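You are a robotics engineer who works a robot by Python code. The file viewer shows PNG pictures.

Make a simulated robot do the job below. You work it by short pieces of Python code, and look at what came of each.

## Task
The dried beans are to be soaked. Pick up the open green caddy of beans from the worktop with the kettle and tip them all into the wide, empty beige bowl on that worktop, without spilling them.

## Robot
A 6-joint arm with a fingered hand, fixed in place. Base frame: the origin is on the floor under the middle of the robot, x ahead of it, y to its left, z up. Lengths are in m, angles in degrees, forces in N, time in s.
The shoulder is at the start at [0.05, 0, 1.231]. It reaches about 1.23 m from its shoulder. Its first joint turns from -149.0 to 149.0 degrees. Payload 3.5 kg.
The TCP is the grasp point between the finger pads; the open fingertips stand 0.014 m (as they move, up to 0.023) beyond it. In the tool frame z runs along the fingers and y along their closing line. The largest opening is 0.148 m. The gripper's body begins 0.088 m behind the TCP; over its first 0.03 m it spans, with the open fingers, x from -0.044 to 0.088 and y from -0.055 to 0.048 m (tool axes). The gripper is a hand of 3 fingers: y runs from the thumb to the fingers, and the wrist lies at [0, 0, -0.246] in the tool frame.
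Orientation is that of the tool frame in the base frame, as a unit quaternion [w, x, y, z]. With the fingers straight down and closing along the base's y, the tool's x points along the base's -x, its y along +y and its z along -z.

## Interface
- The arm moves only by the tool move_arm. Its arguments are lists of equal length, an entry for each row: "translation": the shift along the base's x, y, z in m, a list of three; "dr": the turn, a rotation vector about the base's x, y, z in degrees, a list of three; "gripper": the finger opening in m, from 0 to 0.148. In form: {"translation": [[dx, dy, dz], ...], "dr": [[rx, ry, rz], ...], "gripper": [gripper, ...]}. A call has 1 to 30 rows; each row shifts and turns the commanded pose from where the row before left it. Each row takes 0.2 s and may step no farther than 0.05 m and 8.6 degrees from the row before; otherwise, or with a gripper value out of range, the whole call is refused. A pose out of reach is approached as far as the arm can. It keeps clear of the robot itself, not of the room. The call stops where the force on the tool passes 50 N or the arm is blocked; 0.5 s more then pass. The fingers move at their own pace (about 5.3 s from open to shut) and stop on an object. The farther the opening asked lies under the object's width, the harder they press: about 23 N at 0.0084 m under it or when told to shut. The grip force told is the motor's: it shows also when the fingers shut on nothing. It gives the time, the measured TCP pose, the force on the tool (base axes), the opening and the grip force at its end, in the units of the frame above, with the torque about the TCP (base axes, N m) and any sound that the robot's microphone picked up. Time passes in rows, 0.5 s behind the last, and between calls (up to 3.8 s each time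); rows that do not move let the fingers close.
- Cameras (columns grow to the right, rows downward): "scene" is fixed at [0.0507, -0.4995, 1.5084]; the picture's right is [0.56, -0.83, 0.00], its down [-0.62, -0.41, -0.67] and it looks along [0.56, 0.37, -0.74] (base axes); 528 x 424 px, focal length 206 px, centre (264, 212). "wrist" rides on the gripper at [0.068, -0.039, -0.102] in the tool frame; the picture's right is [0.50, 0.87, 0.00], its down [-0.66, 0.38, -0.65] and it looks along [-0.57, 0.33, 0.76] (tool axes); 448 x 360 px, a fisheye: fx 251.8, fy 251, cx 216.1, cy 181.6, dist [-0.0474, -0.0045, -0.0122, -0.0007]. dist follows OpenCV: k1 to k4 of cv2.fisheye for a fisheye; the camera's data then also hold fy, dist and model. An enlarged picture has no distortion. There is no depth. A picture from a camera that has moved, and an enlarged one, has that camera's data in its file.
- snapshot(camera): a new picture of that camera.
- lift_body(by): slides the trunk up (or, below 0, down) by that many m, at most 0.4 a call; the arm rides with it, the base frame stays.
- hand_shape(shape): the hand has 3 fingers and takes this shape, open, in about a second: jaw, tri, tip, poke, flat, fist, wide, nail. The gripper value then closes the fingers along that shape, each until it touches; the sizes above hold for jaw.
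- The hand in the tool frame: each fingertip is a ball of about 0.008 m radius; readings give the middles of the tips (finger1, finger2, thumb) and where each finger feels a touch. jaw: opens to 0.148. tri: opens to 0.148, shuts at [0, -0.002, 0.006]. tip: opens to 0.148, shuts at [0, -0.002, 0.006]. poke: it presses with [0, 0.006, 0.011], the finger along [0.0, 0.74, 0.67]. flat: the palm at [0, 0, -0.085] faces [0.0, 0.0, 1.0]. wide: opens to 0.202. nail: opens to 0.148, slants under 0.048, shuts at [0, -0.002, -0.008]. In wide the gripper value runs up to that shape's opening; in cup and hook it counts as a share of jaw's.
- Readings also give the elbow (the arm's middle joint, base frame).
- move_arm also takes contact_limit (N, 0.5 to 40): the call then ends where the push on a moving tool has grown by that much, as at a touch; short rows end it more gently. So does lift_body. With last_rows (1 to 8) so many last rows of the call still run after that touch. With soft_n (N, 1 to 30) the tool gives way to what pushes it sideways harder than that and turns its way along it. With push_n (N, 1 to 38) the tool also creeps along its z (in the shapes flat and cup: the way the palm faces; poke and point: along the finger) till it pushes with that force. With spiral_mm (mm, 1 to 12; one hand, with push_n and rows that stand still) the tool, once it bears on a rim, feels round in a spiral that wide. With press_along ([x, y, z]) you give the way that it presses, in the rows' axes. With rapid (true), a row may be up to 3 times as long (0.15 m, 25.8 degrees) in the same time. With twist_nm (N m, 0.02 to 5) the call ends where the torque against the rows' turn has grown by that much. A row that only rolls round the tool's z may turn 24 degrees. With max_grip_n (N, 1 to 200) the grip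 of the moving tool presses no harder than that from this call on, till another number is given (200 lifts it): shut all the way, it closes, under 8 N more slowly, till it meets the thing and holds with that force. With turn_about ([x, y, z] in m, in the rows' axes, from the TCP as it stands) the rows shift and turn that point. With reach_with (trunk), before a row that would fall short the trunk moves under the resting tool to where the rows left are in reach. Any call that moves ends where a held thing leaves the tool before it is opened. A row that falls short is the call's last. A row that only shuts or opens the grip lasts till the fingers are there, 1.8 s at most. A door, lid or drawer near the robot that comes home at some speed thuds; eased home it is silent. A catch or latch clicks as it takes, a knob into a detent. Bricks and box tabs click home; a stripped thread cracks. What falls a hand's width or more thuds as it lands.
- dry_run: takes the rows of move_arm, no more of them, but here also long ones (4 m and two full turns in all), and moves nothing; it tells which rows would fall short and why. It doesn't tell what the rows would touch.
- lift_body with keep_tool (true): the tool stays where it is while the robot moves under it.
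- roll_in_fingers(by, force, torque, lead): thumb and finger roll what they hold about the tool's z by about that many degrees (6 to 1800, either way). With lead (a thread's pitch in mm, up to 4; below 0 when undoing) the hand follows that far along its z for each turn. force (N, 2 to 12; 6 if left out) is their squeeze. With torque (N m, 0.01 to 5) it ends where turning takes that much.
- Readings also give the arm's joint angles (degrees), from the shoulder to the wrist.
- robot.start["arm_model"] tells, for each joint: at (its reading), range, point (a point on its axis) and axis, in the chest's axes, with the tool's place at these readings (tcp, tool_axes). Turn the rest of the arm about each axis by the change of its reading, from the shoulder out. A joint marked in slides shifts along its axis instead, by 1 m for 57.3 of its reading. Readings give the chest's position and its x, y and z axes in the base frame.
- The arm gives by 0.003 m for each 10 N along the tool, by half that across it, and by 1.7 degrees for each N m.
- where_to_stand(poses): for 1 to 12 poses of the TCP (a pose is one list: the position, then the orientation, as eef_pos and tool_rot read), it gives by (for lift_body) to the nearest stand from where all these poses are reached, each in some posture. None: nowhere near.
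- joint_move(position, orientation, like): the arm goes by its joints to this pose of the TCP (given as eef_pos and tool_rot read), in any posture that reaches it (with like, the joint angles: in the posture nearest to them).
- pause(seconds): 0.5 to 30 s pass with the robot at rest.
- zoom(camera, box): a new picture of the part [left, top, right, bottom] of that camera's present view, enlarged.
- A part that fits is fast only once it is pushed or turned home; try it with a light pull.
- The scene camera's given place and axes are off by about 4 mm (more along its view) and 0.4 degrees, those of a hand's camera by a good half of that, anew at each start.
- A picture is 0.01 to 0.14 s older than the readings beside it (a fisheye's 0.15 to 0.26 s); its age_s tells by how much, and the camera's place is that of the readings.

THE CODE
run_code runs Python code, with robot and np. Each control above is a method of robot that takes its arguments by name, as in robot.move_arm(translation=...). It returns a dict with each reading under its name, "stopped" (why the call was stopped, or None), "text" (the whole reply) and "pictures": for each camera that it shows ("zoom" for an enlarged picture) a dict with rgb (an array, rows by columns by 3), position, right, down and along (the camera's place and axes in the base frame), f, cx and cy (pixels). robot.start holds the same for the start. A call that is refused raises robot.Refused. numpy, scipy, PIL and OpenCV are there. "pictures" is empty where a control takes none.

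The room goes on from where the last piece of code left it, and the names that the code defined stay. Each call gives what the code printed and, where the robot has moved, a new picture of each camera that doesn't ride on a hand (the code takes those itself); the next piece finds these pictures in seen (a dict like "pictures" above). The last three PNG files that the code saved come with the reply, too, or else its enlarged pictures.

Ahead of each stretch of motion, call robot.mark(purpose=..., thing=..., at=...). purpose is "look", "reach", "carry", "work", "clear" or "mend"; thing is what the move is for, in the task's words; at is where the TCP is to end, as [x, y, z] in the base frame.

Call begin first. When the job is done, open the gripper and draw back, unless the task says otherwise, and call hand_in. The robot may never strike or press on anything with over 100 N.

Request:
begin()

```text
The code runs in /workdir/runs/start0.
t: 0.0
eef_pos: [0.8776, -0.1078, 0.9857]
tool_rot: [0.0, 0.0, 1.0, 0.0]
ft_force: [0.0, 0.6, 0.3]
moment: [0.01, 0.02, 0.0]
finger_gap: 0.1477
gripper_force: 0.0
shape: jaw
fingertips: [[0.071, 0.0417, 0.0056], [-0.0721, 0.041, 0.006], [0.0006, -0.0815, 0.006]]
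joint angles: [7.4, 0.0, 10.5, 12.0, 0.0, -90.0, -97.4]
elbow: [0.776, -0.0944, 1.2302]
trunk travel left (down, up): [-0.746, 0.224]
chest position: [-0.0003, -0.0007, 1.2309]
chest axes: [[1.0, 0.0, 0.0], [0.0, 1.0, 0.0], [0.0, 0.0, 1.0]]
at 0 s; pictures: scene
```

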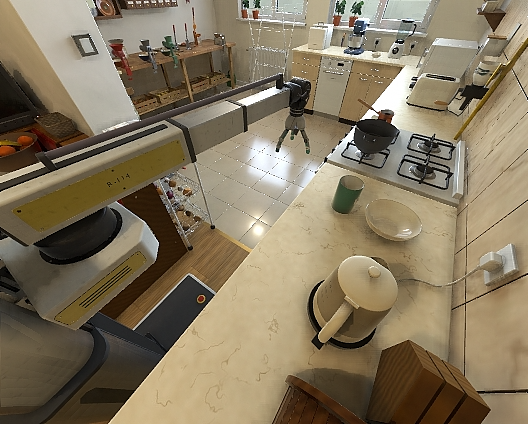

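```python
import json
print({k:v for k,v in robot.start.items() if k not in('pictures',)})
p=robot.start['pictures']['scene']
print({k:v for k,v in p.items() if k!='rgb'})
z=robot.zoom(camera='scene',box=[320,160,430,250])
print({k:v for k,v in z['pictures']['zoom'].items() if k!='rgb'}, z['pictures']['zoom']['rgb'].shape)
w=robot.snapshot(camera='wrist')
print({k:v for k,v in w['pictures']['wrist'].items() if k!='rgb'})
from PIL import Image
Image.fromarray(z['pictures']['zoom']['rgb']).save('a.png')
Image.fromarray(w['pictures']['wrist']['rgb']).resize((896,720),Image.LANCZOS).save('b.png')
Image.fromarray(p['rgb']).resize((1584,1272),Image.LANCZOS).save('c.png')
```

```text
{'stopped': None, 'text': 't: 0.0\neef_pos: [0.8776, -0.1078, 0.9857]\ntool_rot: [0.0, 0.0, 1.0, 0.0]\nft_force: [0.0, 0.6, 0.3]\nmoment: [0.01, 0.02, 0.0]\nfinger_gap: 0.1477\ngripper_force: 0.0\nshape: jaw\nfingertips: [[0.071, 0.0417, 0.0056], [-0.0721, 0.041, 0.006], [0.0006, -0.0815, 0.006]]\njoint angles: [7.4, 0.0, 10.5, 12.0, 0.0, -90.0, -97.4]\nelbow: [0.776, -0.0944, 1.2302]\ntrunk travel left (down, up): [-0.746, 0.224]\nchest position: [-0.0003, -0.0007, 1.2309]\nchest axes: [[1.0, 0.0, 0.0], [0.0, 1.0, 0.0], [0.0, 0.0, 1.0]]', 't': 0.0, 'eef_pos': [0.8776, -0.1078, 0.9857], 'tool_rot': [0.0, 0.0, 1.0, 0.0], 'ft_force': [0.0, 0.6, 0.3], 'moment': [0.01, 0.02, 0.0], 'finger_gap': 0.1477, 'gripper_force': 0.0, 'shape': 'jaw', 'fingertips': [[0.071, 0.0417, 0.0056], [-0.0721, 0.041, 0.006], [0.0006, -0.0815, 0.006]], 'joint angles': [7.4, 0.0, 10.5, 12.0, 0.0, -90.0, -97.4], 'elbow': [0.776, -0.0944, 1.2302], 'trunk travel left (down, up)': [-0.746, 0.224], 'chest position': [-0.0003, -0.0007, 1.2309], 'chest axes': [[1.0, 0.0, 0.0], [0.0, 1.0, 0.0], [0.0, 0.0, 1.0]], 'arm_model': {'at':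 [7.42, 0.0, 10.51, 12.04, 0.0, -90.0, -97.43], 'range': [[-147.0, 147.0], [0.0, 0.0], [0.0, 16.0], [0.0, 16.0], [-164.0, 164.0], [-115.0, 115.0], [-172.0, 172.0]], 'point': [[0.05, 0.0, -0.1099], [0.05, 0.0, 0.0001], [0.5492, -0.0651, 0.0001], [0.7775, -0.0948, 0.0001], [0.7775, -0.0948, 0.0001], [0.8766, -0.1078, 0.0001], [0.8766, -0.1078, -0.0649]], 'axis': [[0.0, 0.0, -1.0], [0.0, 0.0, 0.0], [0.9916, -0.1292, 0.0], [0.9916, -0.1292, 0.0], [0.9916, -0.1292, 0.0], [-0.1292, -0.9916, 0.0], [0.0, 0.0, -1.0]], 'slides': [False, False, True, True, False, False, False], 'tcp': [0.8766, -0.1078, -0.2456], 'tool_axes': [[-1.0, 0.0, 0.0], [0.0, 1.0, 0.0], [0.0, 0.0, -1.0]]}}
{'position': array([ 0.0507, -0.4995,  1.5084]), 'right': array([ 0.556 , -0.8312,  0.    ]), 'down': array([-0.6176, -0.4131, -0.6693]), 'along': array([ 0.5563,  0.3721, -0.743 ]), 'f': 205.5, 'cx': 264.0, 'cy': 212.0, 'age_s': 0.023}
{'position': array([ 0.0507, -0.4995,  1.5084]), 'right': array([ 0.556 , -0.8312,  0.    ]), 'down': array([-0.6176, -0.4131, -0.6693]), 'along': array([ 0.5563,  0.3721, -0.743 ]), 'f': 968.0, 'cx': -258.9, 'cy': 245.0, 'age_s': 0.023} (424, 528, 3)
{'position': array([ 0.8088, -0.1473,  1.0868]), 'right': array([-5.007e-01,  8.656e-01,  1.000e-04]), 'down': array([0.6556, 0.3792, 0.653 ]), 'along': array([ 0.5652,  0.3271, -0.7574]), 'f': 251.8, 'cx': 216.1, 'cy': 181.6, 'fy': 251.0, 'dist': array([-0.0474, -0.0045, -0.0122, -0.0007]), 'model': 'fisheye', 'age_s': 0.225}
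at 0 s; pictures: a.png, b.png, c.png
```

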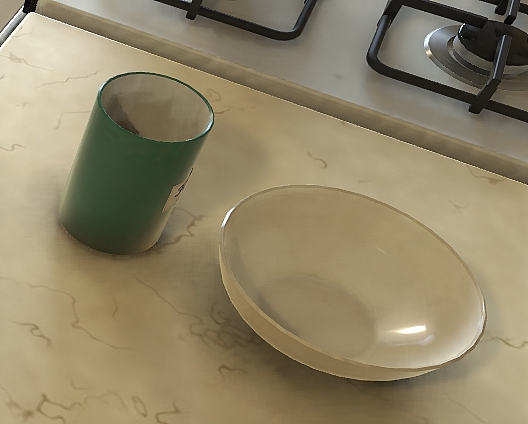

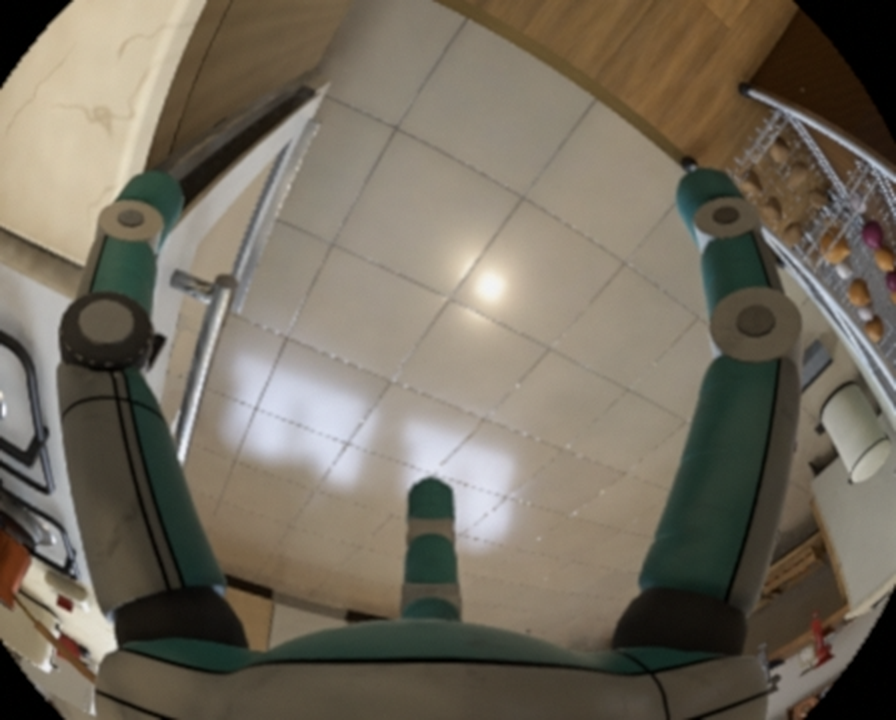

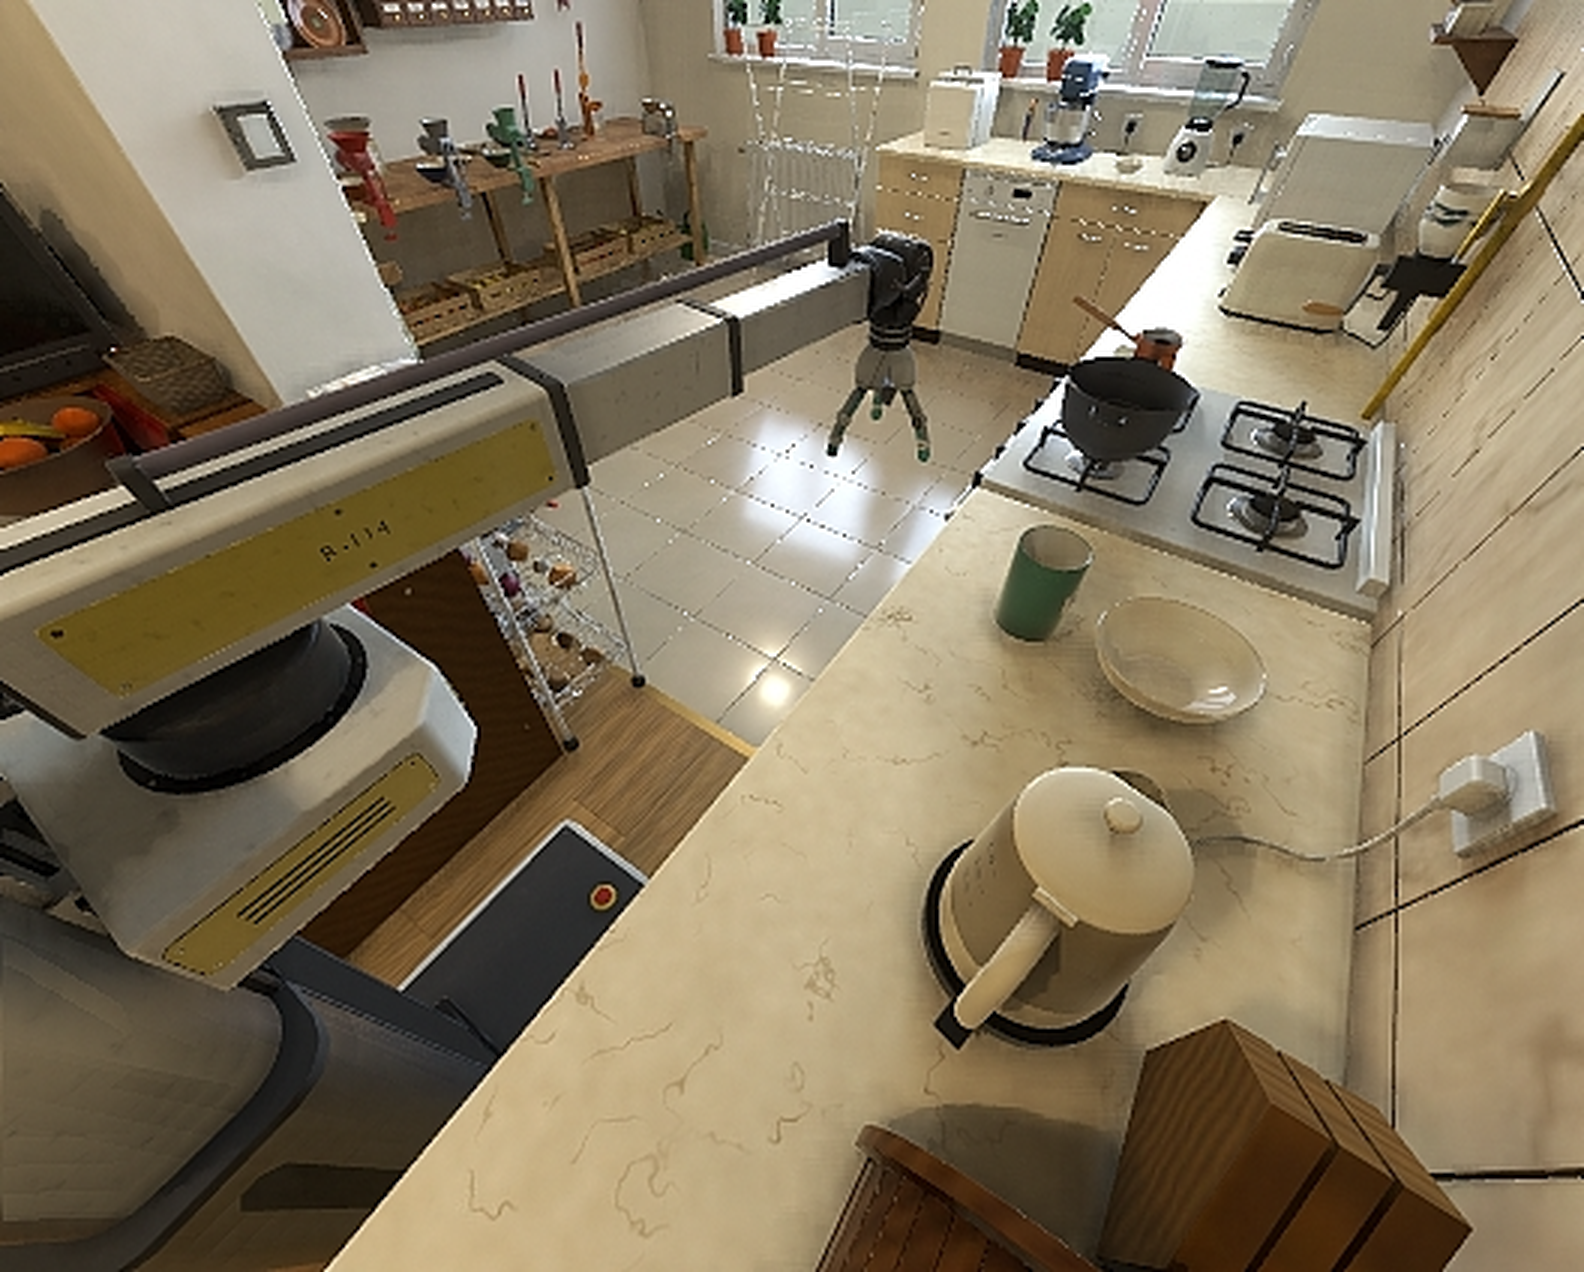

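```python
import cv2
from scipy.spatial.transform import Rotation as R
def ray(p,u,v):
    if p.get('model')=='fisheye':
        K=np.array([[p['f'],0,p['cx']],[0,p['fy'],p['cy']],[0,0,1.]])
        x,y=cv2.fisheye.undistortPoints(np.array([[[u,v]]],float),K,np.array(p['dist']))[0,0]
    else:
        x=(u-p['cx'])/p['f'];y=(v-p['cy'])/p.get('fy',p['f'])
    d=x*np.array(p['right'])+y*np.array(p['down'])+np.array(p['along'])
    return np.array(p['position']),d/np.linalg.norm(d)
def proj(p,X):
    X=np.atleast_2d(X)-np.array(p['position'])
    c=np.stack([X@p['right'],X@p['down'],X@p['along']],1)
    if p.get('model')=='fisheye':
        r=np.hypot(c[:,0],c[:,1]);th=np.arctan2(r,c[:,2]);k=p['dist']
        td=th*(1+k[0]*th**2+k[1]*th**4+k[2]*th**6+k[3]*th**8)
        return np.stack([p['cx']+p['f']*td*c[:,0]/r,p['cy']+p['fy']*td*c[:,1]/r],1)
    return np.stack([p['cx']+p['f']*c[:,0]/c[:,2],p['cy']+p.get('fy',p['f'])*c[:,1]/c[:,2]],1)
def onz(p,u,v,z):
    o,d=ray(p,u,v);return o+d*(z-o[2])/d[2]
def tri(rs):
    A=np.zeros((3,3));b=np.zeros(3)
    for o,d in rs:
        M=np.eye(3)-np.outer(d,d);A+=M;b+=M@o
    X=np.linalg.solve(A,b)
    return X,[np.linalg.norm(np.cross(X-o,d)) for o,d in rs]
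def zoom(cam,box,name=None,s=2):
    q=robot.zoom(camera=cam,box=box)['pictures']['zoom']
    if name:
        h,w_=q['rgb'].shape[:2]
        Image.fromarray(q['rgb']).resize((w_*s,h*s),Image.LANCZOS).save(name)
    return q
S0=p;W0=w['pictures']['wrist']
zw=zoom('wrist',[0,10,125,150],'a.png')
zs=zoom('scene',[280,150,368,221],'b.png')
print({k:v for k,v in zw.items() if k!='rgb'},zw['rgb'].shape)
print({k:v for k,v in zs.items() if k!='rgb'})
```

```text
{'position': array([ 0.8088, -0.1473,  1.0868]), 'right': array([-5.007e-01,  8.656e-01,  1.000e-04]), 'down': array([0.6556, 0.3792, 0.653 ]), 'along': array([ 0.5652,  0.3271, -0.7574]), 'f': 222.8, 'cx': 477.5, 'cy': 477.5, 'age_s': 0.225} (448, 448, 3)
{'position': array([ 0.0507, -0.4995,  1.5084]), 'right': array([ 0.556 , -0.8312,  0.    ]), 'down': array([-0.6176, -0.4131, -0.6693]), 'along': array([ 0.5563,  0.3721, -0.743 ]), 'f': 1227.0, 'cx': -94.3, 'cy': 370.3, 'age_s': 0.023}
at 0 s; pictures: a.png, b.png
```

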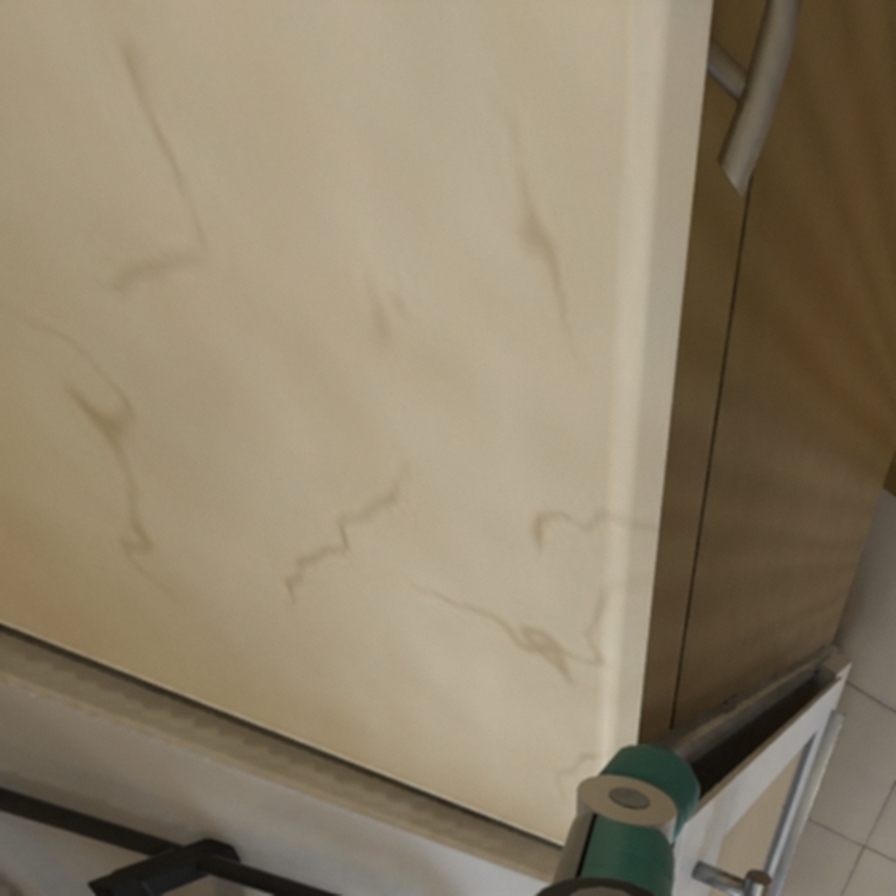

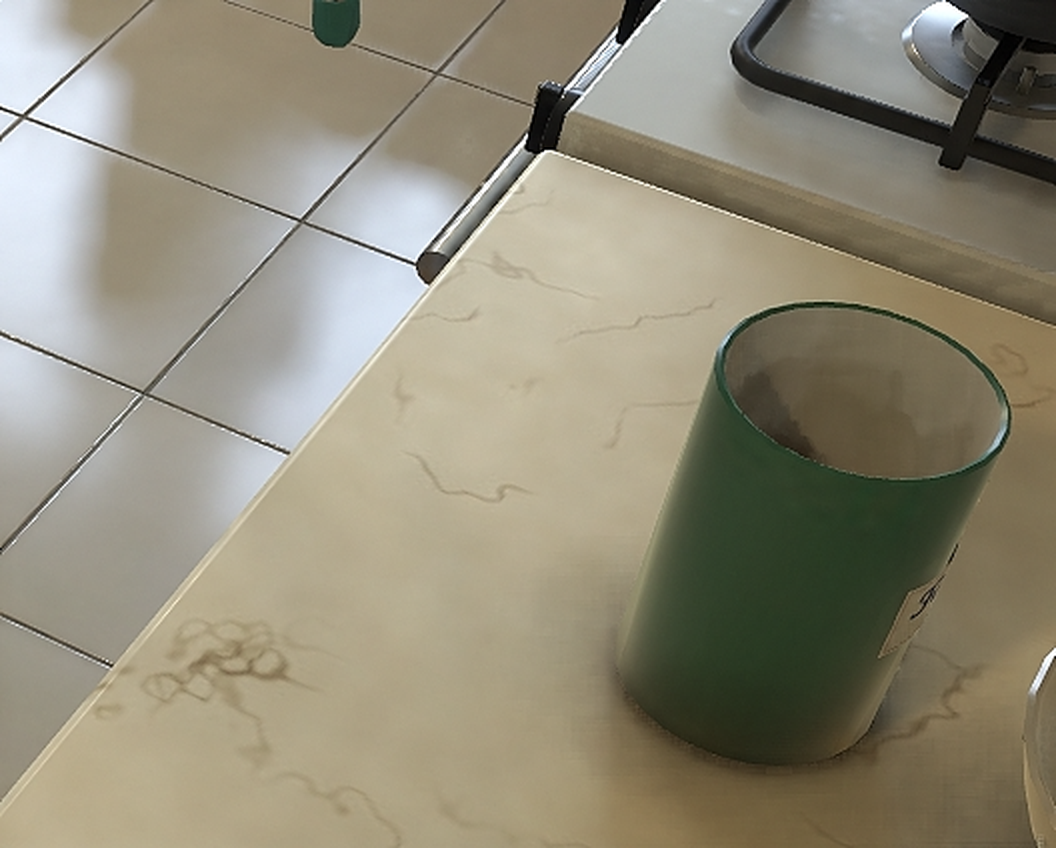

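```python
prs=[((540,640),(508,268)),((344,538),(638,322)),((290,588),(712,305)),((538,530),(472,317)),((200,250),(625,407)),((533,235),(402,398)),((420,588),(596,297))]
for a,b in prs:
    X,e=tri([ray(zw,a[0]/2-.25,a[1]/2-.25),ray(zs,b[0]/2-.25,b[1]/2-.25)]);print(X.round(4),np.round(e,4))
zc=zoom('scene',[320,168,380,218],'a.png')
zb=zoom('scene',[355,188,430,248],'b.png')
print({k:v for k,v in zc.items() if k!='rgb'})
print({k:v for k,v in zb.items() if k!='rgb'})
zh=zoom('scene',[250,70,350,160],'c.png')
```

```text
[ 0.9073 -0.277   0.8764] [0.0007 0.0007]
[ 0.9074 -0.3354  0.8745] [0.0004 0.0004]
[ 0.9352 -0.3566  0.8743] [0.0003 0.0003]
[ 0.8716 -0.2773  0.8746] [0. 0.]
[ 0.8524 -0.3514  0.8756] [0.001 0.001]
[ 0.8064 -0.2757  0.8763] [0.0001 0.0001]
[ 0.9112 -0.3149  0.8754] [0.0003 0.0003]
{'position': array([ 0.0507, -0.4995,  1.5084]), 'right': array([ 0.556 , -0.8312,  0.    ]), 'down': array([-0.6176, -0.4131, -0.6693]), 'along': array([ 0.5563,  0.3721, -0.743 ]), 'f': 1742.4, 'cx': -465.3, 'cy': 373.1, 'age_s': 0.023}
{'position': array([ 0.0507, -0.4995,  1.5084]), 'right': array([ 0.556 , -0.8312,  0.    ]), 'down': array([-0.6176, -0.4131, -0.6693]), 'along': array([ 0.5563,  0.3721, -0.743 ]), 'f': 1446.5, 'cx': -640.6, 'cy': 169.8, 'age_s': 0.023}
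at 0 s; pictures: a.png, b.png, c.png
```

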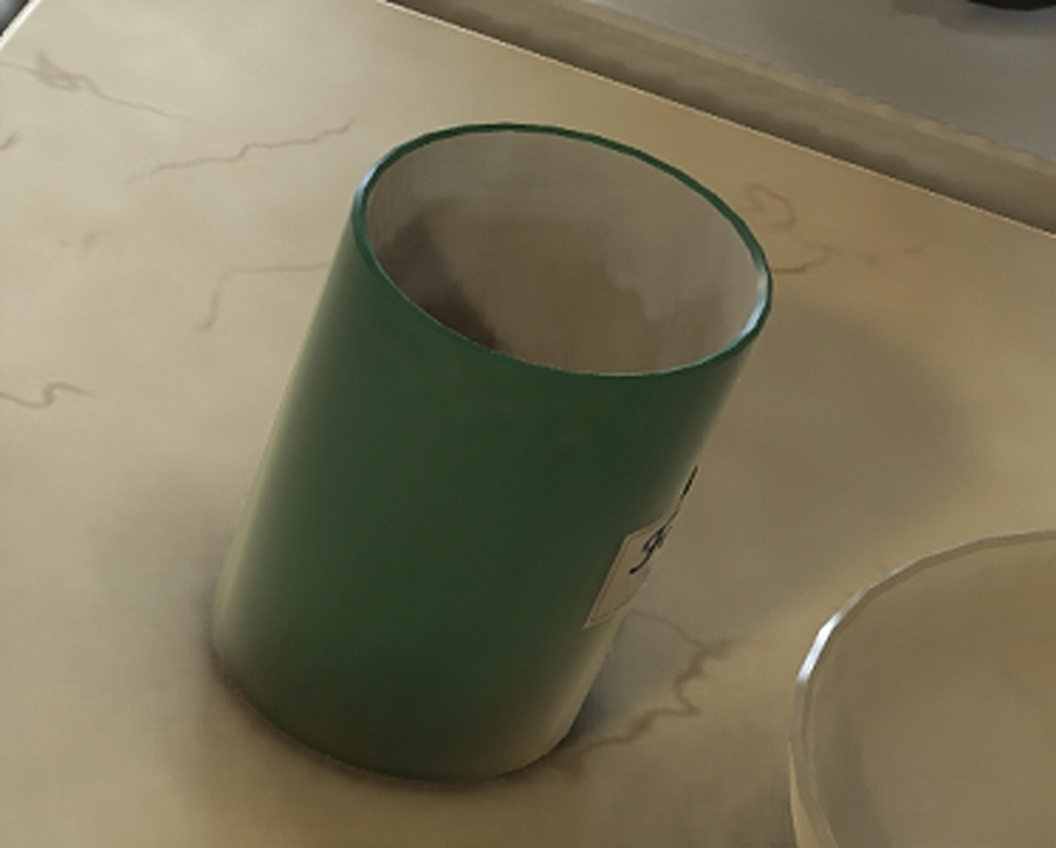

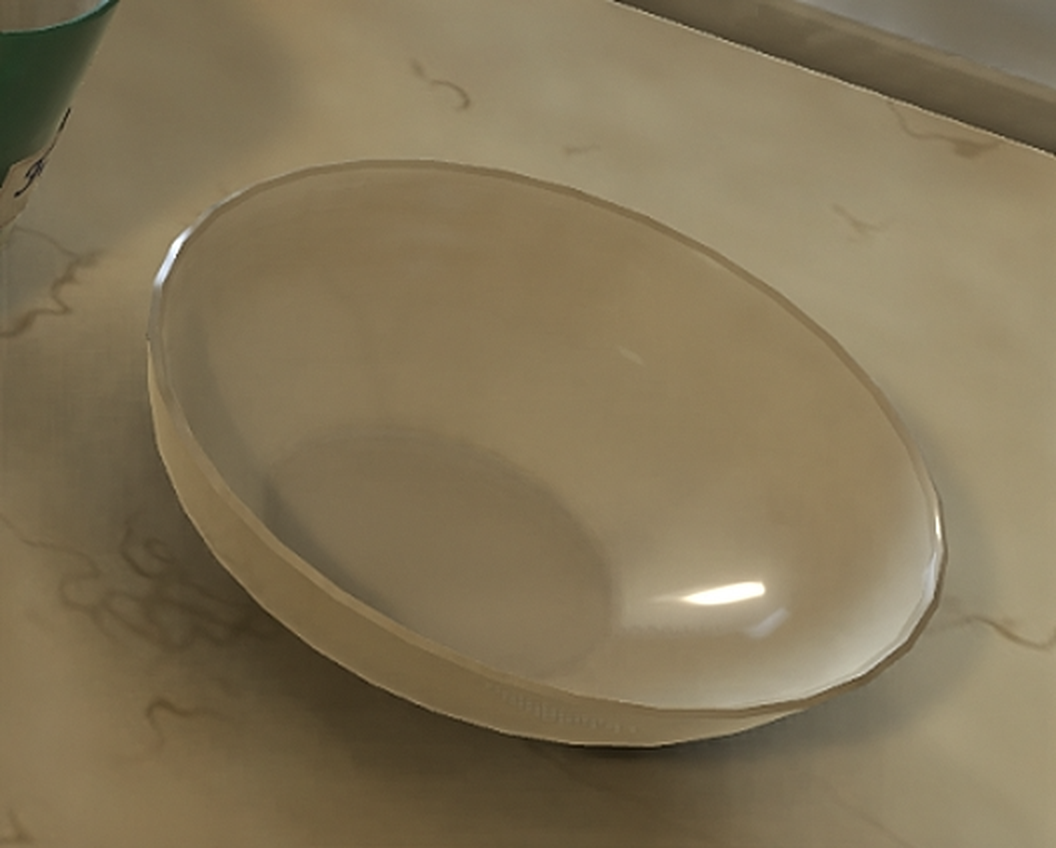

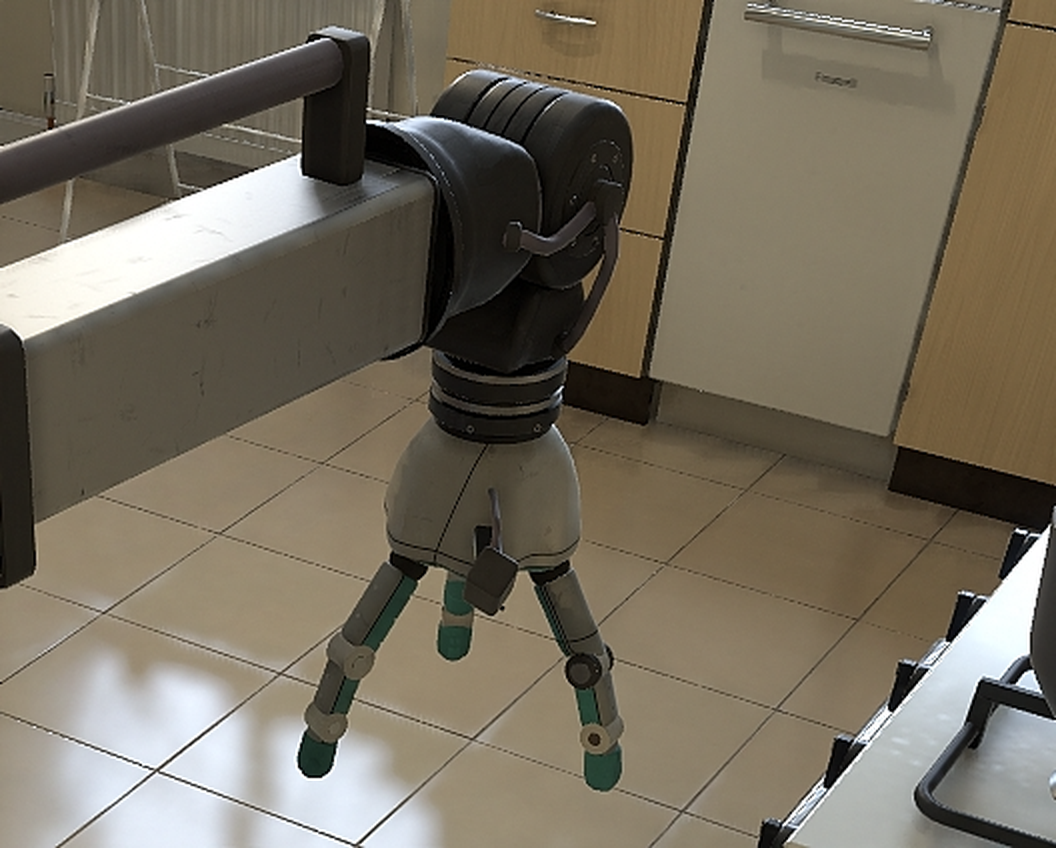

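```python
from scipy.optimize import least_squares
ZT=0.875
def fitc(P):
    A=np.c_[2*P[:,:2],np.ones(len(P))];b=(P[:,:2]**2).sum(1)
    s=np.linalg.lstsq(A,b,rcond=None)[0];r=np.sqrt(s[2]+s[0]**2+s[1]**2)
    return s[:2],r,np.std(np.linalg.norm(P[:,:2]-s[:2],axis=1))
def circ(p,pts,z): return fitc(np.array([onz(p,u/2-.25,v/2-.25,z) for u,v in pts]))
bot=[(213,640),(222,680),(260,720),(320,756),(380,775),(440,781),(500,773),(550,752),(576,722)]
top=[(353,210),(375,165),(430,134),(510,123),(600,137),(680,172),(740,218),(772,285),(755,335),(700,368),(620,381),(530,368),(450,335),(385,283)]
print('bot',circ(zc,bot,ZT))
for z in np.arange(0.97,1.03,0.005):print(round(z,3),circ(zc,top,z))
rim=[(148,335),(158,270),(215,205),(290,172),(400,158),(520,173),(640,212),(780,293),(880,390),(935,490),(946,560),(915,642),(810,705),(710,716),(560,698),(400,635),(270,545),(180,435)]
for z in np.arange(0.91,0.98,0.01):print('bowl',round(z,3),circ(zb,rim,z))
ib=[(265,480),(300,445),(380,427),(470,440),(550,485),(605,560),(612,620),(590,660)]
for z in (0.878,0.882,0.886):print('bowl bottom',circ(zb,ib,z))
print('edge',[onz(S0,u/3,v/3,ZT).round(3) for u,v in [(978,488),(750,755),(330,1268),(1370,622),(1345,1080)]])
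kb=[(965,845),(925,900),(930,970),(990,1030),(1050,1046),(1105,1030),(1128,990)]
print('kettle',fitc(np.array([onz(S0,u/3,v/3,ZT+.01) for u,v in kb])))
kt=[(1014,820),(1030,785),(1080,767),(1150,797),(1190,860),(1180,915),(1130,934),(1070,915),(1030,875)]
for z in (1.05,1.08,1.1,1.12):print(z,fitc(np.array([onz(S0,u/3,v/3,z) for u,v in kt])))
T0=np.array(robot.start['eef_pos']);R0=R.from_quat([0,1,0,0])
print(proj(zh,T0+R0.apply(robot.start['fingertips']))*2)
```

```text
bot (array([ 0.73823468, -0.43945483]), np.float64(0.04607134294926322), np.float64(0.0006779453529633083))
0.97 (array([ 0.78521368, -0.43645303]), np.float64(0.04752023493888543), np.float64(0.0003952672240776254))
0.975 (array([ 0.77839241, -0.43703853]), np.float64(0.04707892517905235), np.float64(0.00039159646605312016))
0.98 (array([ 0.77157115, -0.43762404]), np.float64(0.04663761541921966), np.float64(0.0003879257080286246))
0.985 (array([ 0.76474989, -0.43820954]), np.float64(0.046196305659382556), np.float64(0.0003842549500041357))
0.99 (array([ 0.75792862, -0.43879504]), np.float64(0.04575499589954759), np.float64(0.00038058419197965044))
0.995 (array([ 0.75110736, -0.43938054]), np.float64(0.045313686139713594), np.float64(0.0003769134339551646))
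1.0 (array([ 0.74428609, -0.43996605]), np.float64(0.04487237637987999), np.float64(0.0003732426759306524))
1.005 (array([ 0.73746483, -0.44055155]), np.float64(0.04443106662004177), np.float64(0.0003695719179061513))
1.01 (array([ 0.73064357, -0.44113705]), np.float64(0.04398975686022059), np.float64(0.00036590115988166245))
1.015 (array([ 0.7238223 , -0.44172256]), np.float64(0.04354844710038477), np.float64(0.00036223040185717076))
1.02 (array([ 0.71700104, -0.44230806]), np.float64(0.043107137340548655), np.float64(0.00035855964383266935))
1.025 (array([ 0.71017978, -0.44289356]), np.float64(0.04266582758071909), np.float64(0.00035488888580819284))
1.03 (array([ 0.70335851, -0.44347907]), np.float64(0.042224517820883774), np.float64(0.00035121812778368233))
bowl 0.91 (array([ 0.75086097, -0.6253694 ]), np.float64(0.09938616717648531), np.float64(0.00042227076842680475))
bowl 0.92 (array([ 0.73916042, -0.62326596]), np.float64(0.0977253020832971), np.float64(0.000415214104515941))
bowl 0.93 (array([ 0.72745987, -0.62116253]), np.float64(0.09606443699010776), np.float64(0.0004081574406050499))
bowl 0.94 (array([ 0.71575932, -0.6190591 ]), np.float64(0.09440357189691868), np.float64(0.00040110077669417864))
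bowl 0.95 (array([ 0.70405877, -0.61695567]), np.float64(0.09274270680372779), np.float64(0.0003940441127833046))
bowl 0.96 (array([ 0.69235822, -0.61485223]), np.float64(0.09108184171053652), np.float64(0.0003869874488724056))
bowl 0.97 (array([ 0.68065766, -0.6127488 ]), np.float64(0.08942097661734637), np.float64(0.0003799307849615411))
bowl bottom (array([ 0.72182186, -0.62021247]), np.float64(0.04506887715836355), np.float64(0.0008568772489182882))
bowl bottom (array([ 0.71756347, -0.61944652]), np.float64(0.04478290712564025), np.float64(0.0008514402105367413))
bowl bottom (array([ 0.71330509, -0.61868058]), np.float64(0.04449693709290664), np.float64(0.0008460031721552868))
edge [array([ 1.   , -0.26 ,  0.875]), array([ 0.341, -0.246,  0.875]), array([-0.168, -0.246,  0.875]), array([ 1.001, -0.846,  0.875]), array([ 0.366, -0.846,  0.875])]
kettle (array([ 0.32463485, -0.57957317]), np.float64(0.09426655329248342), np.float64(0.002150319211856593))
1.05 (array([ 0.34767464, -0.58611684]), np.float64(0.0652858780445119), np.float64(0.0005942582745274089))
1.08 (array([ 0.32823913, -0.5804482 ]), np.float64(0.06101324204683395), np.float64(0.000555367026194461))
1.1 (array([ 0.31528212, -0.57666911]), np.float64(0.058164818048377406), np.float64(0.0005294395273058441))
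1.12 (array([ 0.30232511, -0.57289001]), np.float64(0.05531639404992597), np.float64(0.0005035120284172094))
[[308.09993212 757.20093988]
 [446.30455511 639.76979559]
 [592.00235504 768.73789704]]
at 0 s; pictures: none, as the robot has not moved
```

```python
def onplane(p,u,v,P0,n):
    o,d=ray(p,u,v);return o+d*np.dot(P0-o,n)/np.dot(d,n)
def fing(p,pts,ang,du=0,dv=0,s=2):
    e=np.array([np.cos(np.radians(ang)),np.sin(np.radians(ang)),0]);n=np.cross(e,[0,0,1])
    for u,v in pts:
        X=R0.inv().apply(onplane(p,(u-du)/s-.25,(v-dv)/s-.25,T0,R0.apply(n))-T0)
        print('  rho %.4f z %.4f'%(X@e,X[2]))
print('thumb');fing(zh,[(550,572),(590,666),(601,735),(603,772)],-90,10,3)
print('f1');fing(zh,[(405,568),(351,658),(326,722),(316,760)],30,9,3)
print('thumb w');fing(W0,[(182,640),(118,338),(135,225),(150,200)],-90)
print('f1 w');fing(W0,[(680,640),(748,330),(722,222),(708,198)],30)
z1=zoom('scene',[268,105,324,160],'a.png')
z2=zoom('scene',[0,100,260,340],'b.png')
z3=zoom('wrist',[20,70,200,340],'c.png')
```

```text
thumb
  rho 0.0383 z -0.0857
  rho 0.0657 z -0.0461
  rho 0.0772 z -0.0129
  rho 0.0815 z 0.0061
f1
  rho 0.0402 z -0.0859
  rho 0.0669 z -0.0465
  rho 0.0790 z -0.0154
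  rho 0.0836 z 0.0045
thumb w
  rho 0.0375 z -0.0863
  rho 0.0655 z -0.0400
  rho 0.0804 z -0.0058
  rho 0.0830 z 0.0069
f1 w
  rho 0.0375 z -0.0862
  rho 0.0670 z -0.0384
  rho 0.0796 z -0.0035
  rho 0.0822 z 0.0089
at 0 s; pictures: a.png, b.png, c.png
```

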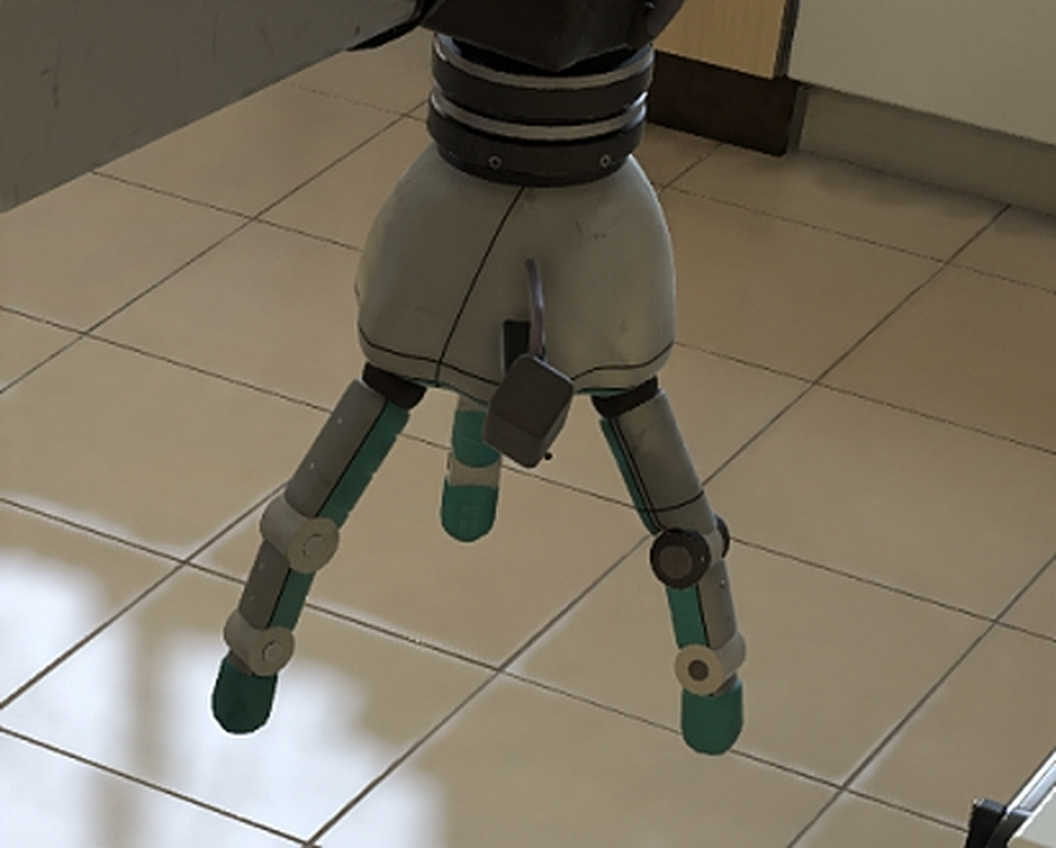

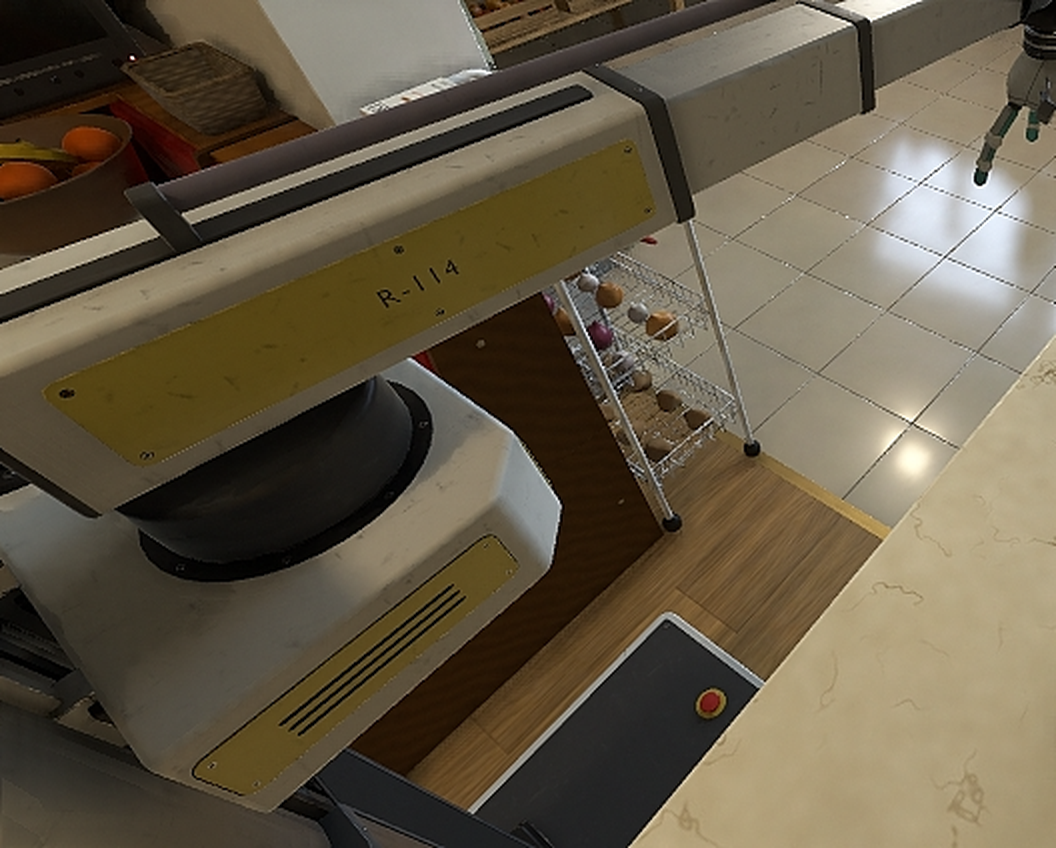

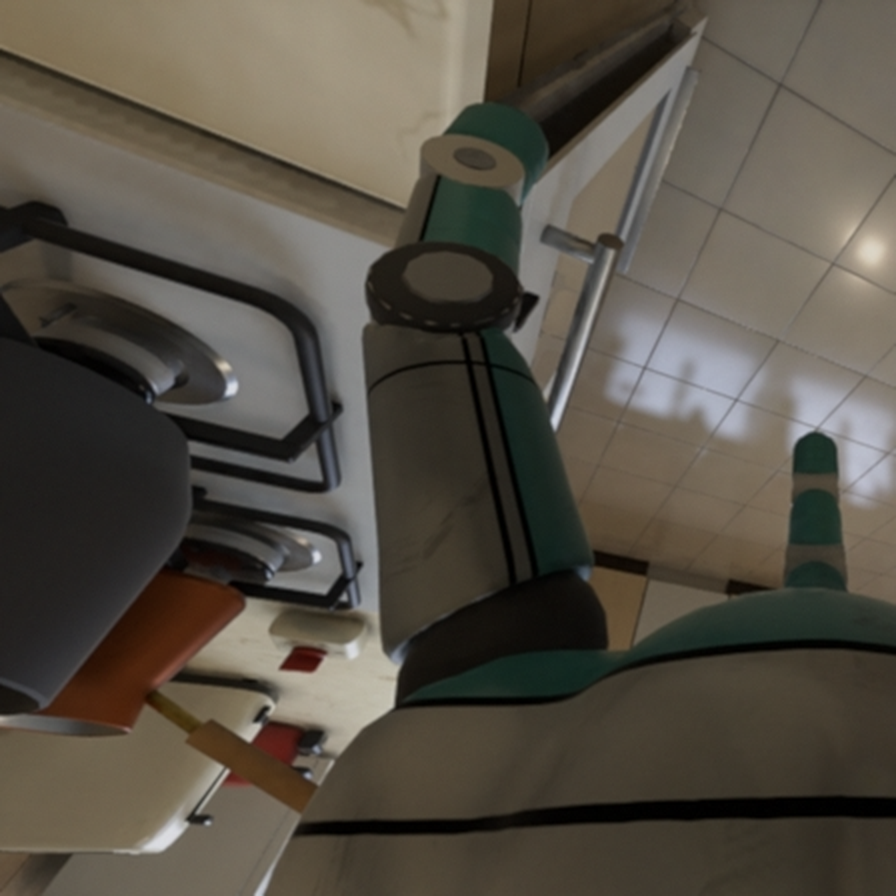

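```python
ax=np.array([0.9916,-0.1292,0]);sd=np.array([-0.1292,-0.9916,0]);SH=np.array([0.05,-0.0007,1.231])
def collar(p,pts,s):
    def f(q):
        r,w_,h=q
        X=[SH+r*ax+w_*sd+[0,0,h],SH+r*ax+w_*sd-[0,0,h],SH+r*ax-w_*sd+[0,0,h]]
        return (proj(p,np.array(X))*s-np.array(pts)).ravel()
    o=least_squares(f,[.4,.05,.05]);return o.x.round(3),np.abs(o.fun).max().round(1)
print(collar(z2,[(664,98),(695,218),(600,63)],2))
print(collar(z2,[(868,18),(877,108),(812,-2)],2))
for t,d in [([[0,0,.1]],[[0,0,0]]),([[0,0,-.25]],[[0,0,0]]),([[0,0,.03]],[[0,0,0]]),([[-.14,-.33,.07]],[[0,0,0]])]:
    print(robot.dry_run(translation=t,dr=d,gripper=[.148])['text'],'\n')
```

```text
(array([0.306, 0.04 , 0.047]), np.float64(2.8))
(array([0.51 , 0.035, 0.039]), np.float64(1.9))
would fall short: row 1 (row 1: the arm can't take that pose from this posture; short by 0.101 m and 0.0 degrees; the last pose is in reach with the trunk moved by 0.1 m; with reach_with the robot looks for a place from which the rows are in reach)
fingertips at the last pose, as now bent (base frame): [[0.806, -0.067, 1.079], [0.948, -0.067, 1.079], [0.877, -0.19, 1.079]] 

would fall short: row 1 (row 1: the arm can't take that pose from this posture; short by 0.249 m and 0.0 degrees; the last pose is in reach with the trunk moved by -0.25 m; with reach_with the robot looks for a place from which the rows are in reach)
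fingertips at the last pose, as now bent (base frame): [[0.806, -0.067, 0.729], [0.948, -0.067, 0.729], [0.877, -0.19, 0.729]] 

would fall short: row 1 (row 1: the arm can't take that pose from this posture; short by 0.03 m and 0.0 degrees; no clear posture reaches the last pose from here; with reach_with the robot looks for a place from which the rows are in reach)
fingertips at the last pose, as now bent (base frame): [[0.806, -0.067, 1.009], [0.948, -0.067, 1.009], [0.877, -0.19, 1.009]] 

would fall short: row 1 (row 1: the arm can't take that pose from this posture; short by 0.354 m and 0.0 degrees; no clear posture reaches the last pose from here; with reach_with the robot looks for a place from which the rows are in reach)
fingertips at the last pose, as now bent (base frame): [[0.666, -0.397, 1.049], [0.808, -0.397, 1.049], [0.737, -0.52, 1.049]]
at 0 s; pictures: scene
```

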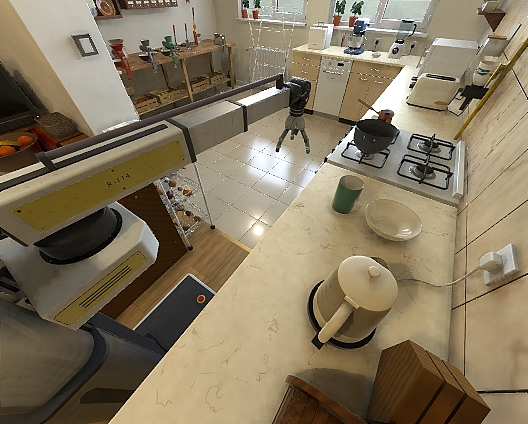

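```python
def Q(q): return R.from_quat([q[1],q[2],q[3],q[0]])
def rows(P0,Rr0,Ps,Rs):
    t=[];d=[]
    for P,Rr in zip(Ps,Rs):
        t.append((np.array(P)-P0).tolist());d.append((Rr*Rr0.inv()).as_rotvec(degrees=True).tolist());P0=np.array(P);Rr0=Rr
    return t,d
def ease(n): s=np.arange(1,n+1)/n; return s*s*(3-2*s)
CAD=np.array([0.736,-0.437]);YAW=-32.0
RG=R.from_euler('z',YAW,degrees=True)*R0
s=ease(13)
t,d=rows(T0,R0,[T0+k*np.r_[CAD-T0[:2],0] for k in s],[R.from_euler('z',YAW*k,degrees=True)*R0 for k in s])
g=[0.125]*13
dr_=robot.dry_run(translation=t,dr=d,gripper=g);print(dr_['text'])
if 'would fall short' not in dr_['text']:
    robot.mark(purpose='reach',thing='green caddy of beans',at=[CAD[0],CAD[1],1.046])
    r=robot.lift_body(by=0.06);print(r['text'])
    if r['eef_pos'][2]>1.04:
        r=robot.move_arm(translation=t,dr=d,gripper=g);print(r['text'])
        W1=robot.snapshot(camera='wrist')['pictures']['wrist']
        Image.fromarray(W1['rgb']).resize((1344,1080),Image.LANCZOS).save('a.png')
        z1=zoom('scene',[300,120,430,250],'b.png')
```

```text
every row is in reach
fingertips at the last pose, as now bent (base frame): [[0.697, -0.364, 0.979], [0.817, -0.44, 0.979], [0.692, -0.506, 0.979]]
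t: 1.2
eef_pos: [0.8772, -0.1078, 1.046]
tool_rot: [0.0, 0.0, 1.0, 0.0]
ft_force: [1.3, 0.3, 0.3]
moment: [-0.02, 0.01, 0.01]
finger_gap: 0.1477
gripper_force: 0.1
shape: jaw
fingertips: [[0.071, 0.0417, 0.0056], [-0.0721, 0.041, 0.006], [0.0006, -0.0815, 0.006]]
joint angles: [7.4, 0.0, 10.5, 12.0, 0.0, -90.0, -97.4]
elbow: [0.779, -0.0962, 1.2904]
trunk travel left (down, up): [-0.806, 0.164]
chest position: [-0.0002, -0.0003, 1.2913]
chest axes: [[1.0, 0.0, -0.0001], [0.0, 1.0, 0.0], [0.0001, 0.0, 1.0]]
t: 4.4
eef_pos: [0.7355, -0.4364, 1.0447]
tool_rot: [0.0, 0.275, 0.961, 0.0]
ft_force: [0.9, 0.6, 0.3]
moment: [0.01, 0.02, 0.04]
finger_gap: 0.1221
gripper_force: 0.0
shape: jaw
fingertips: [[0.0613, 0.035, 0.0059], [-0.0613, 0.0345, 0.0065], [-0.0003, -0.0698, 0.0067]]
joint angles: [32.5, 0.0, 10.0, 11.4, 0.1, -90.0, -90.5]
elbow: [0.6516, -0.3842, 1.2933]
joints allow a turn about the tool's z of: [260.0, -80.0]
trunk travel left (down, up): [-0.806, 0.164]
chest position: [-0.0004, -0.0005, 1.2912]
chest axes: [[1.0, 0.0, 0.0], [0.0, 1.0, 0.0001], [0.0, -0.0001, 1.0]]
at 4 s; pictures: scene, a.png, b.png
```

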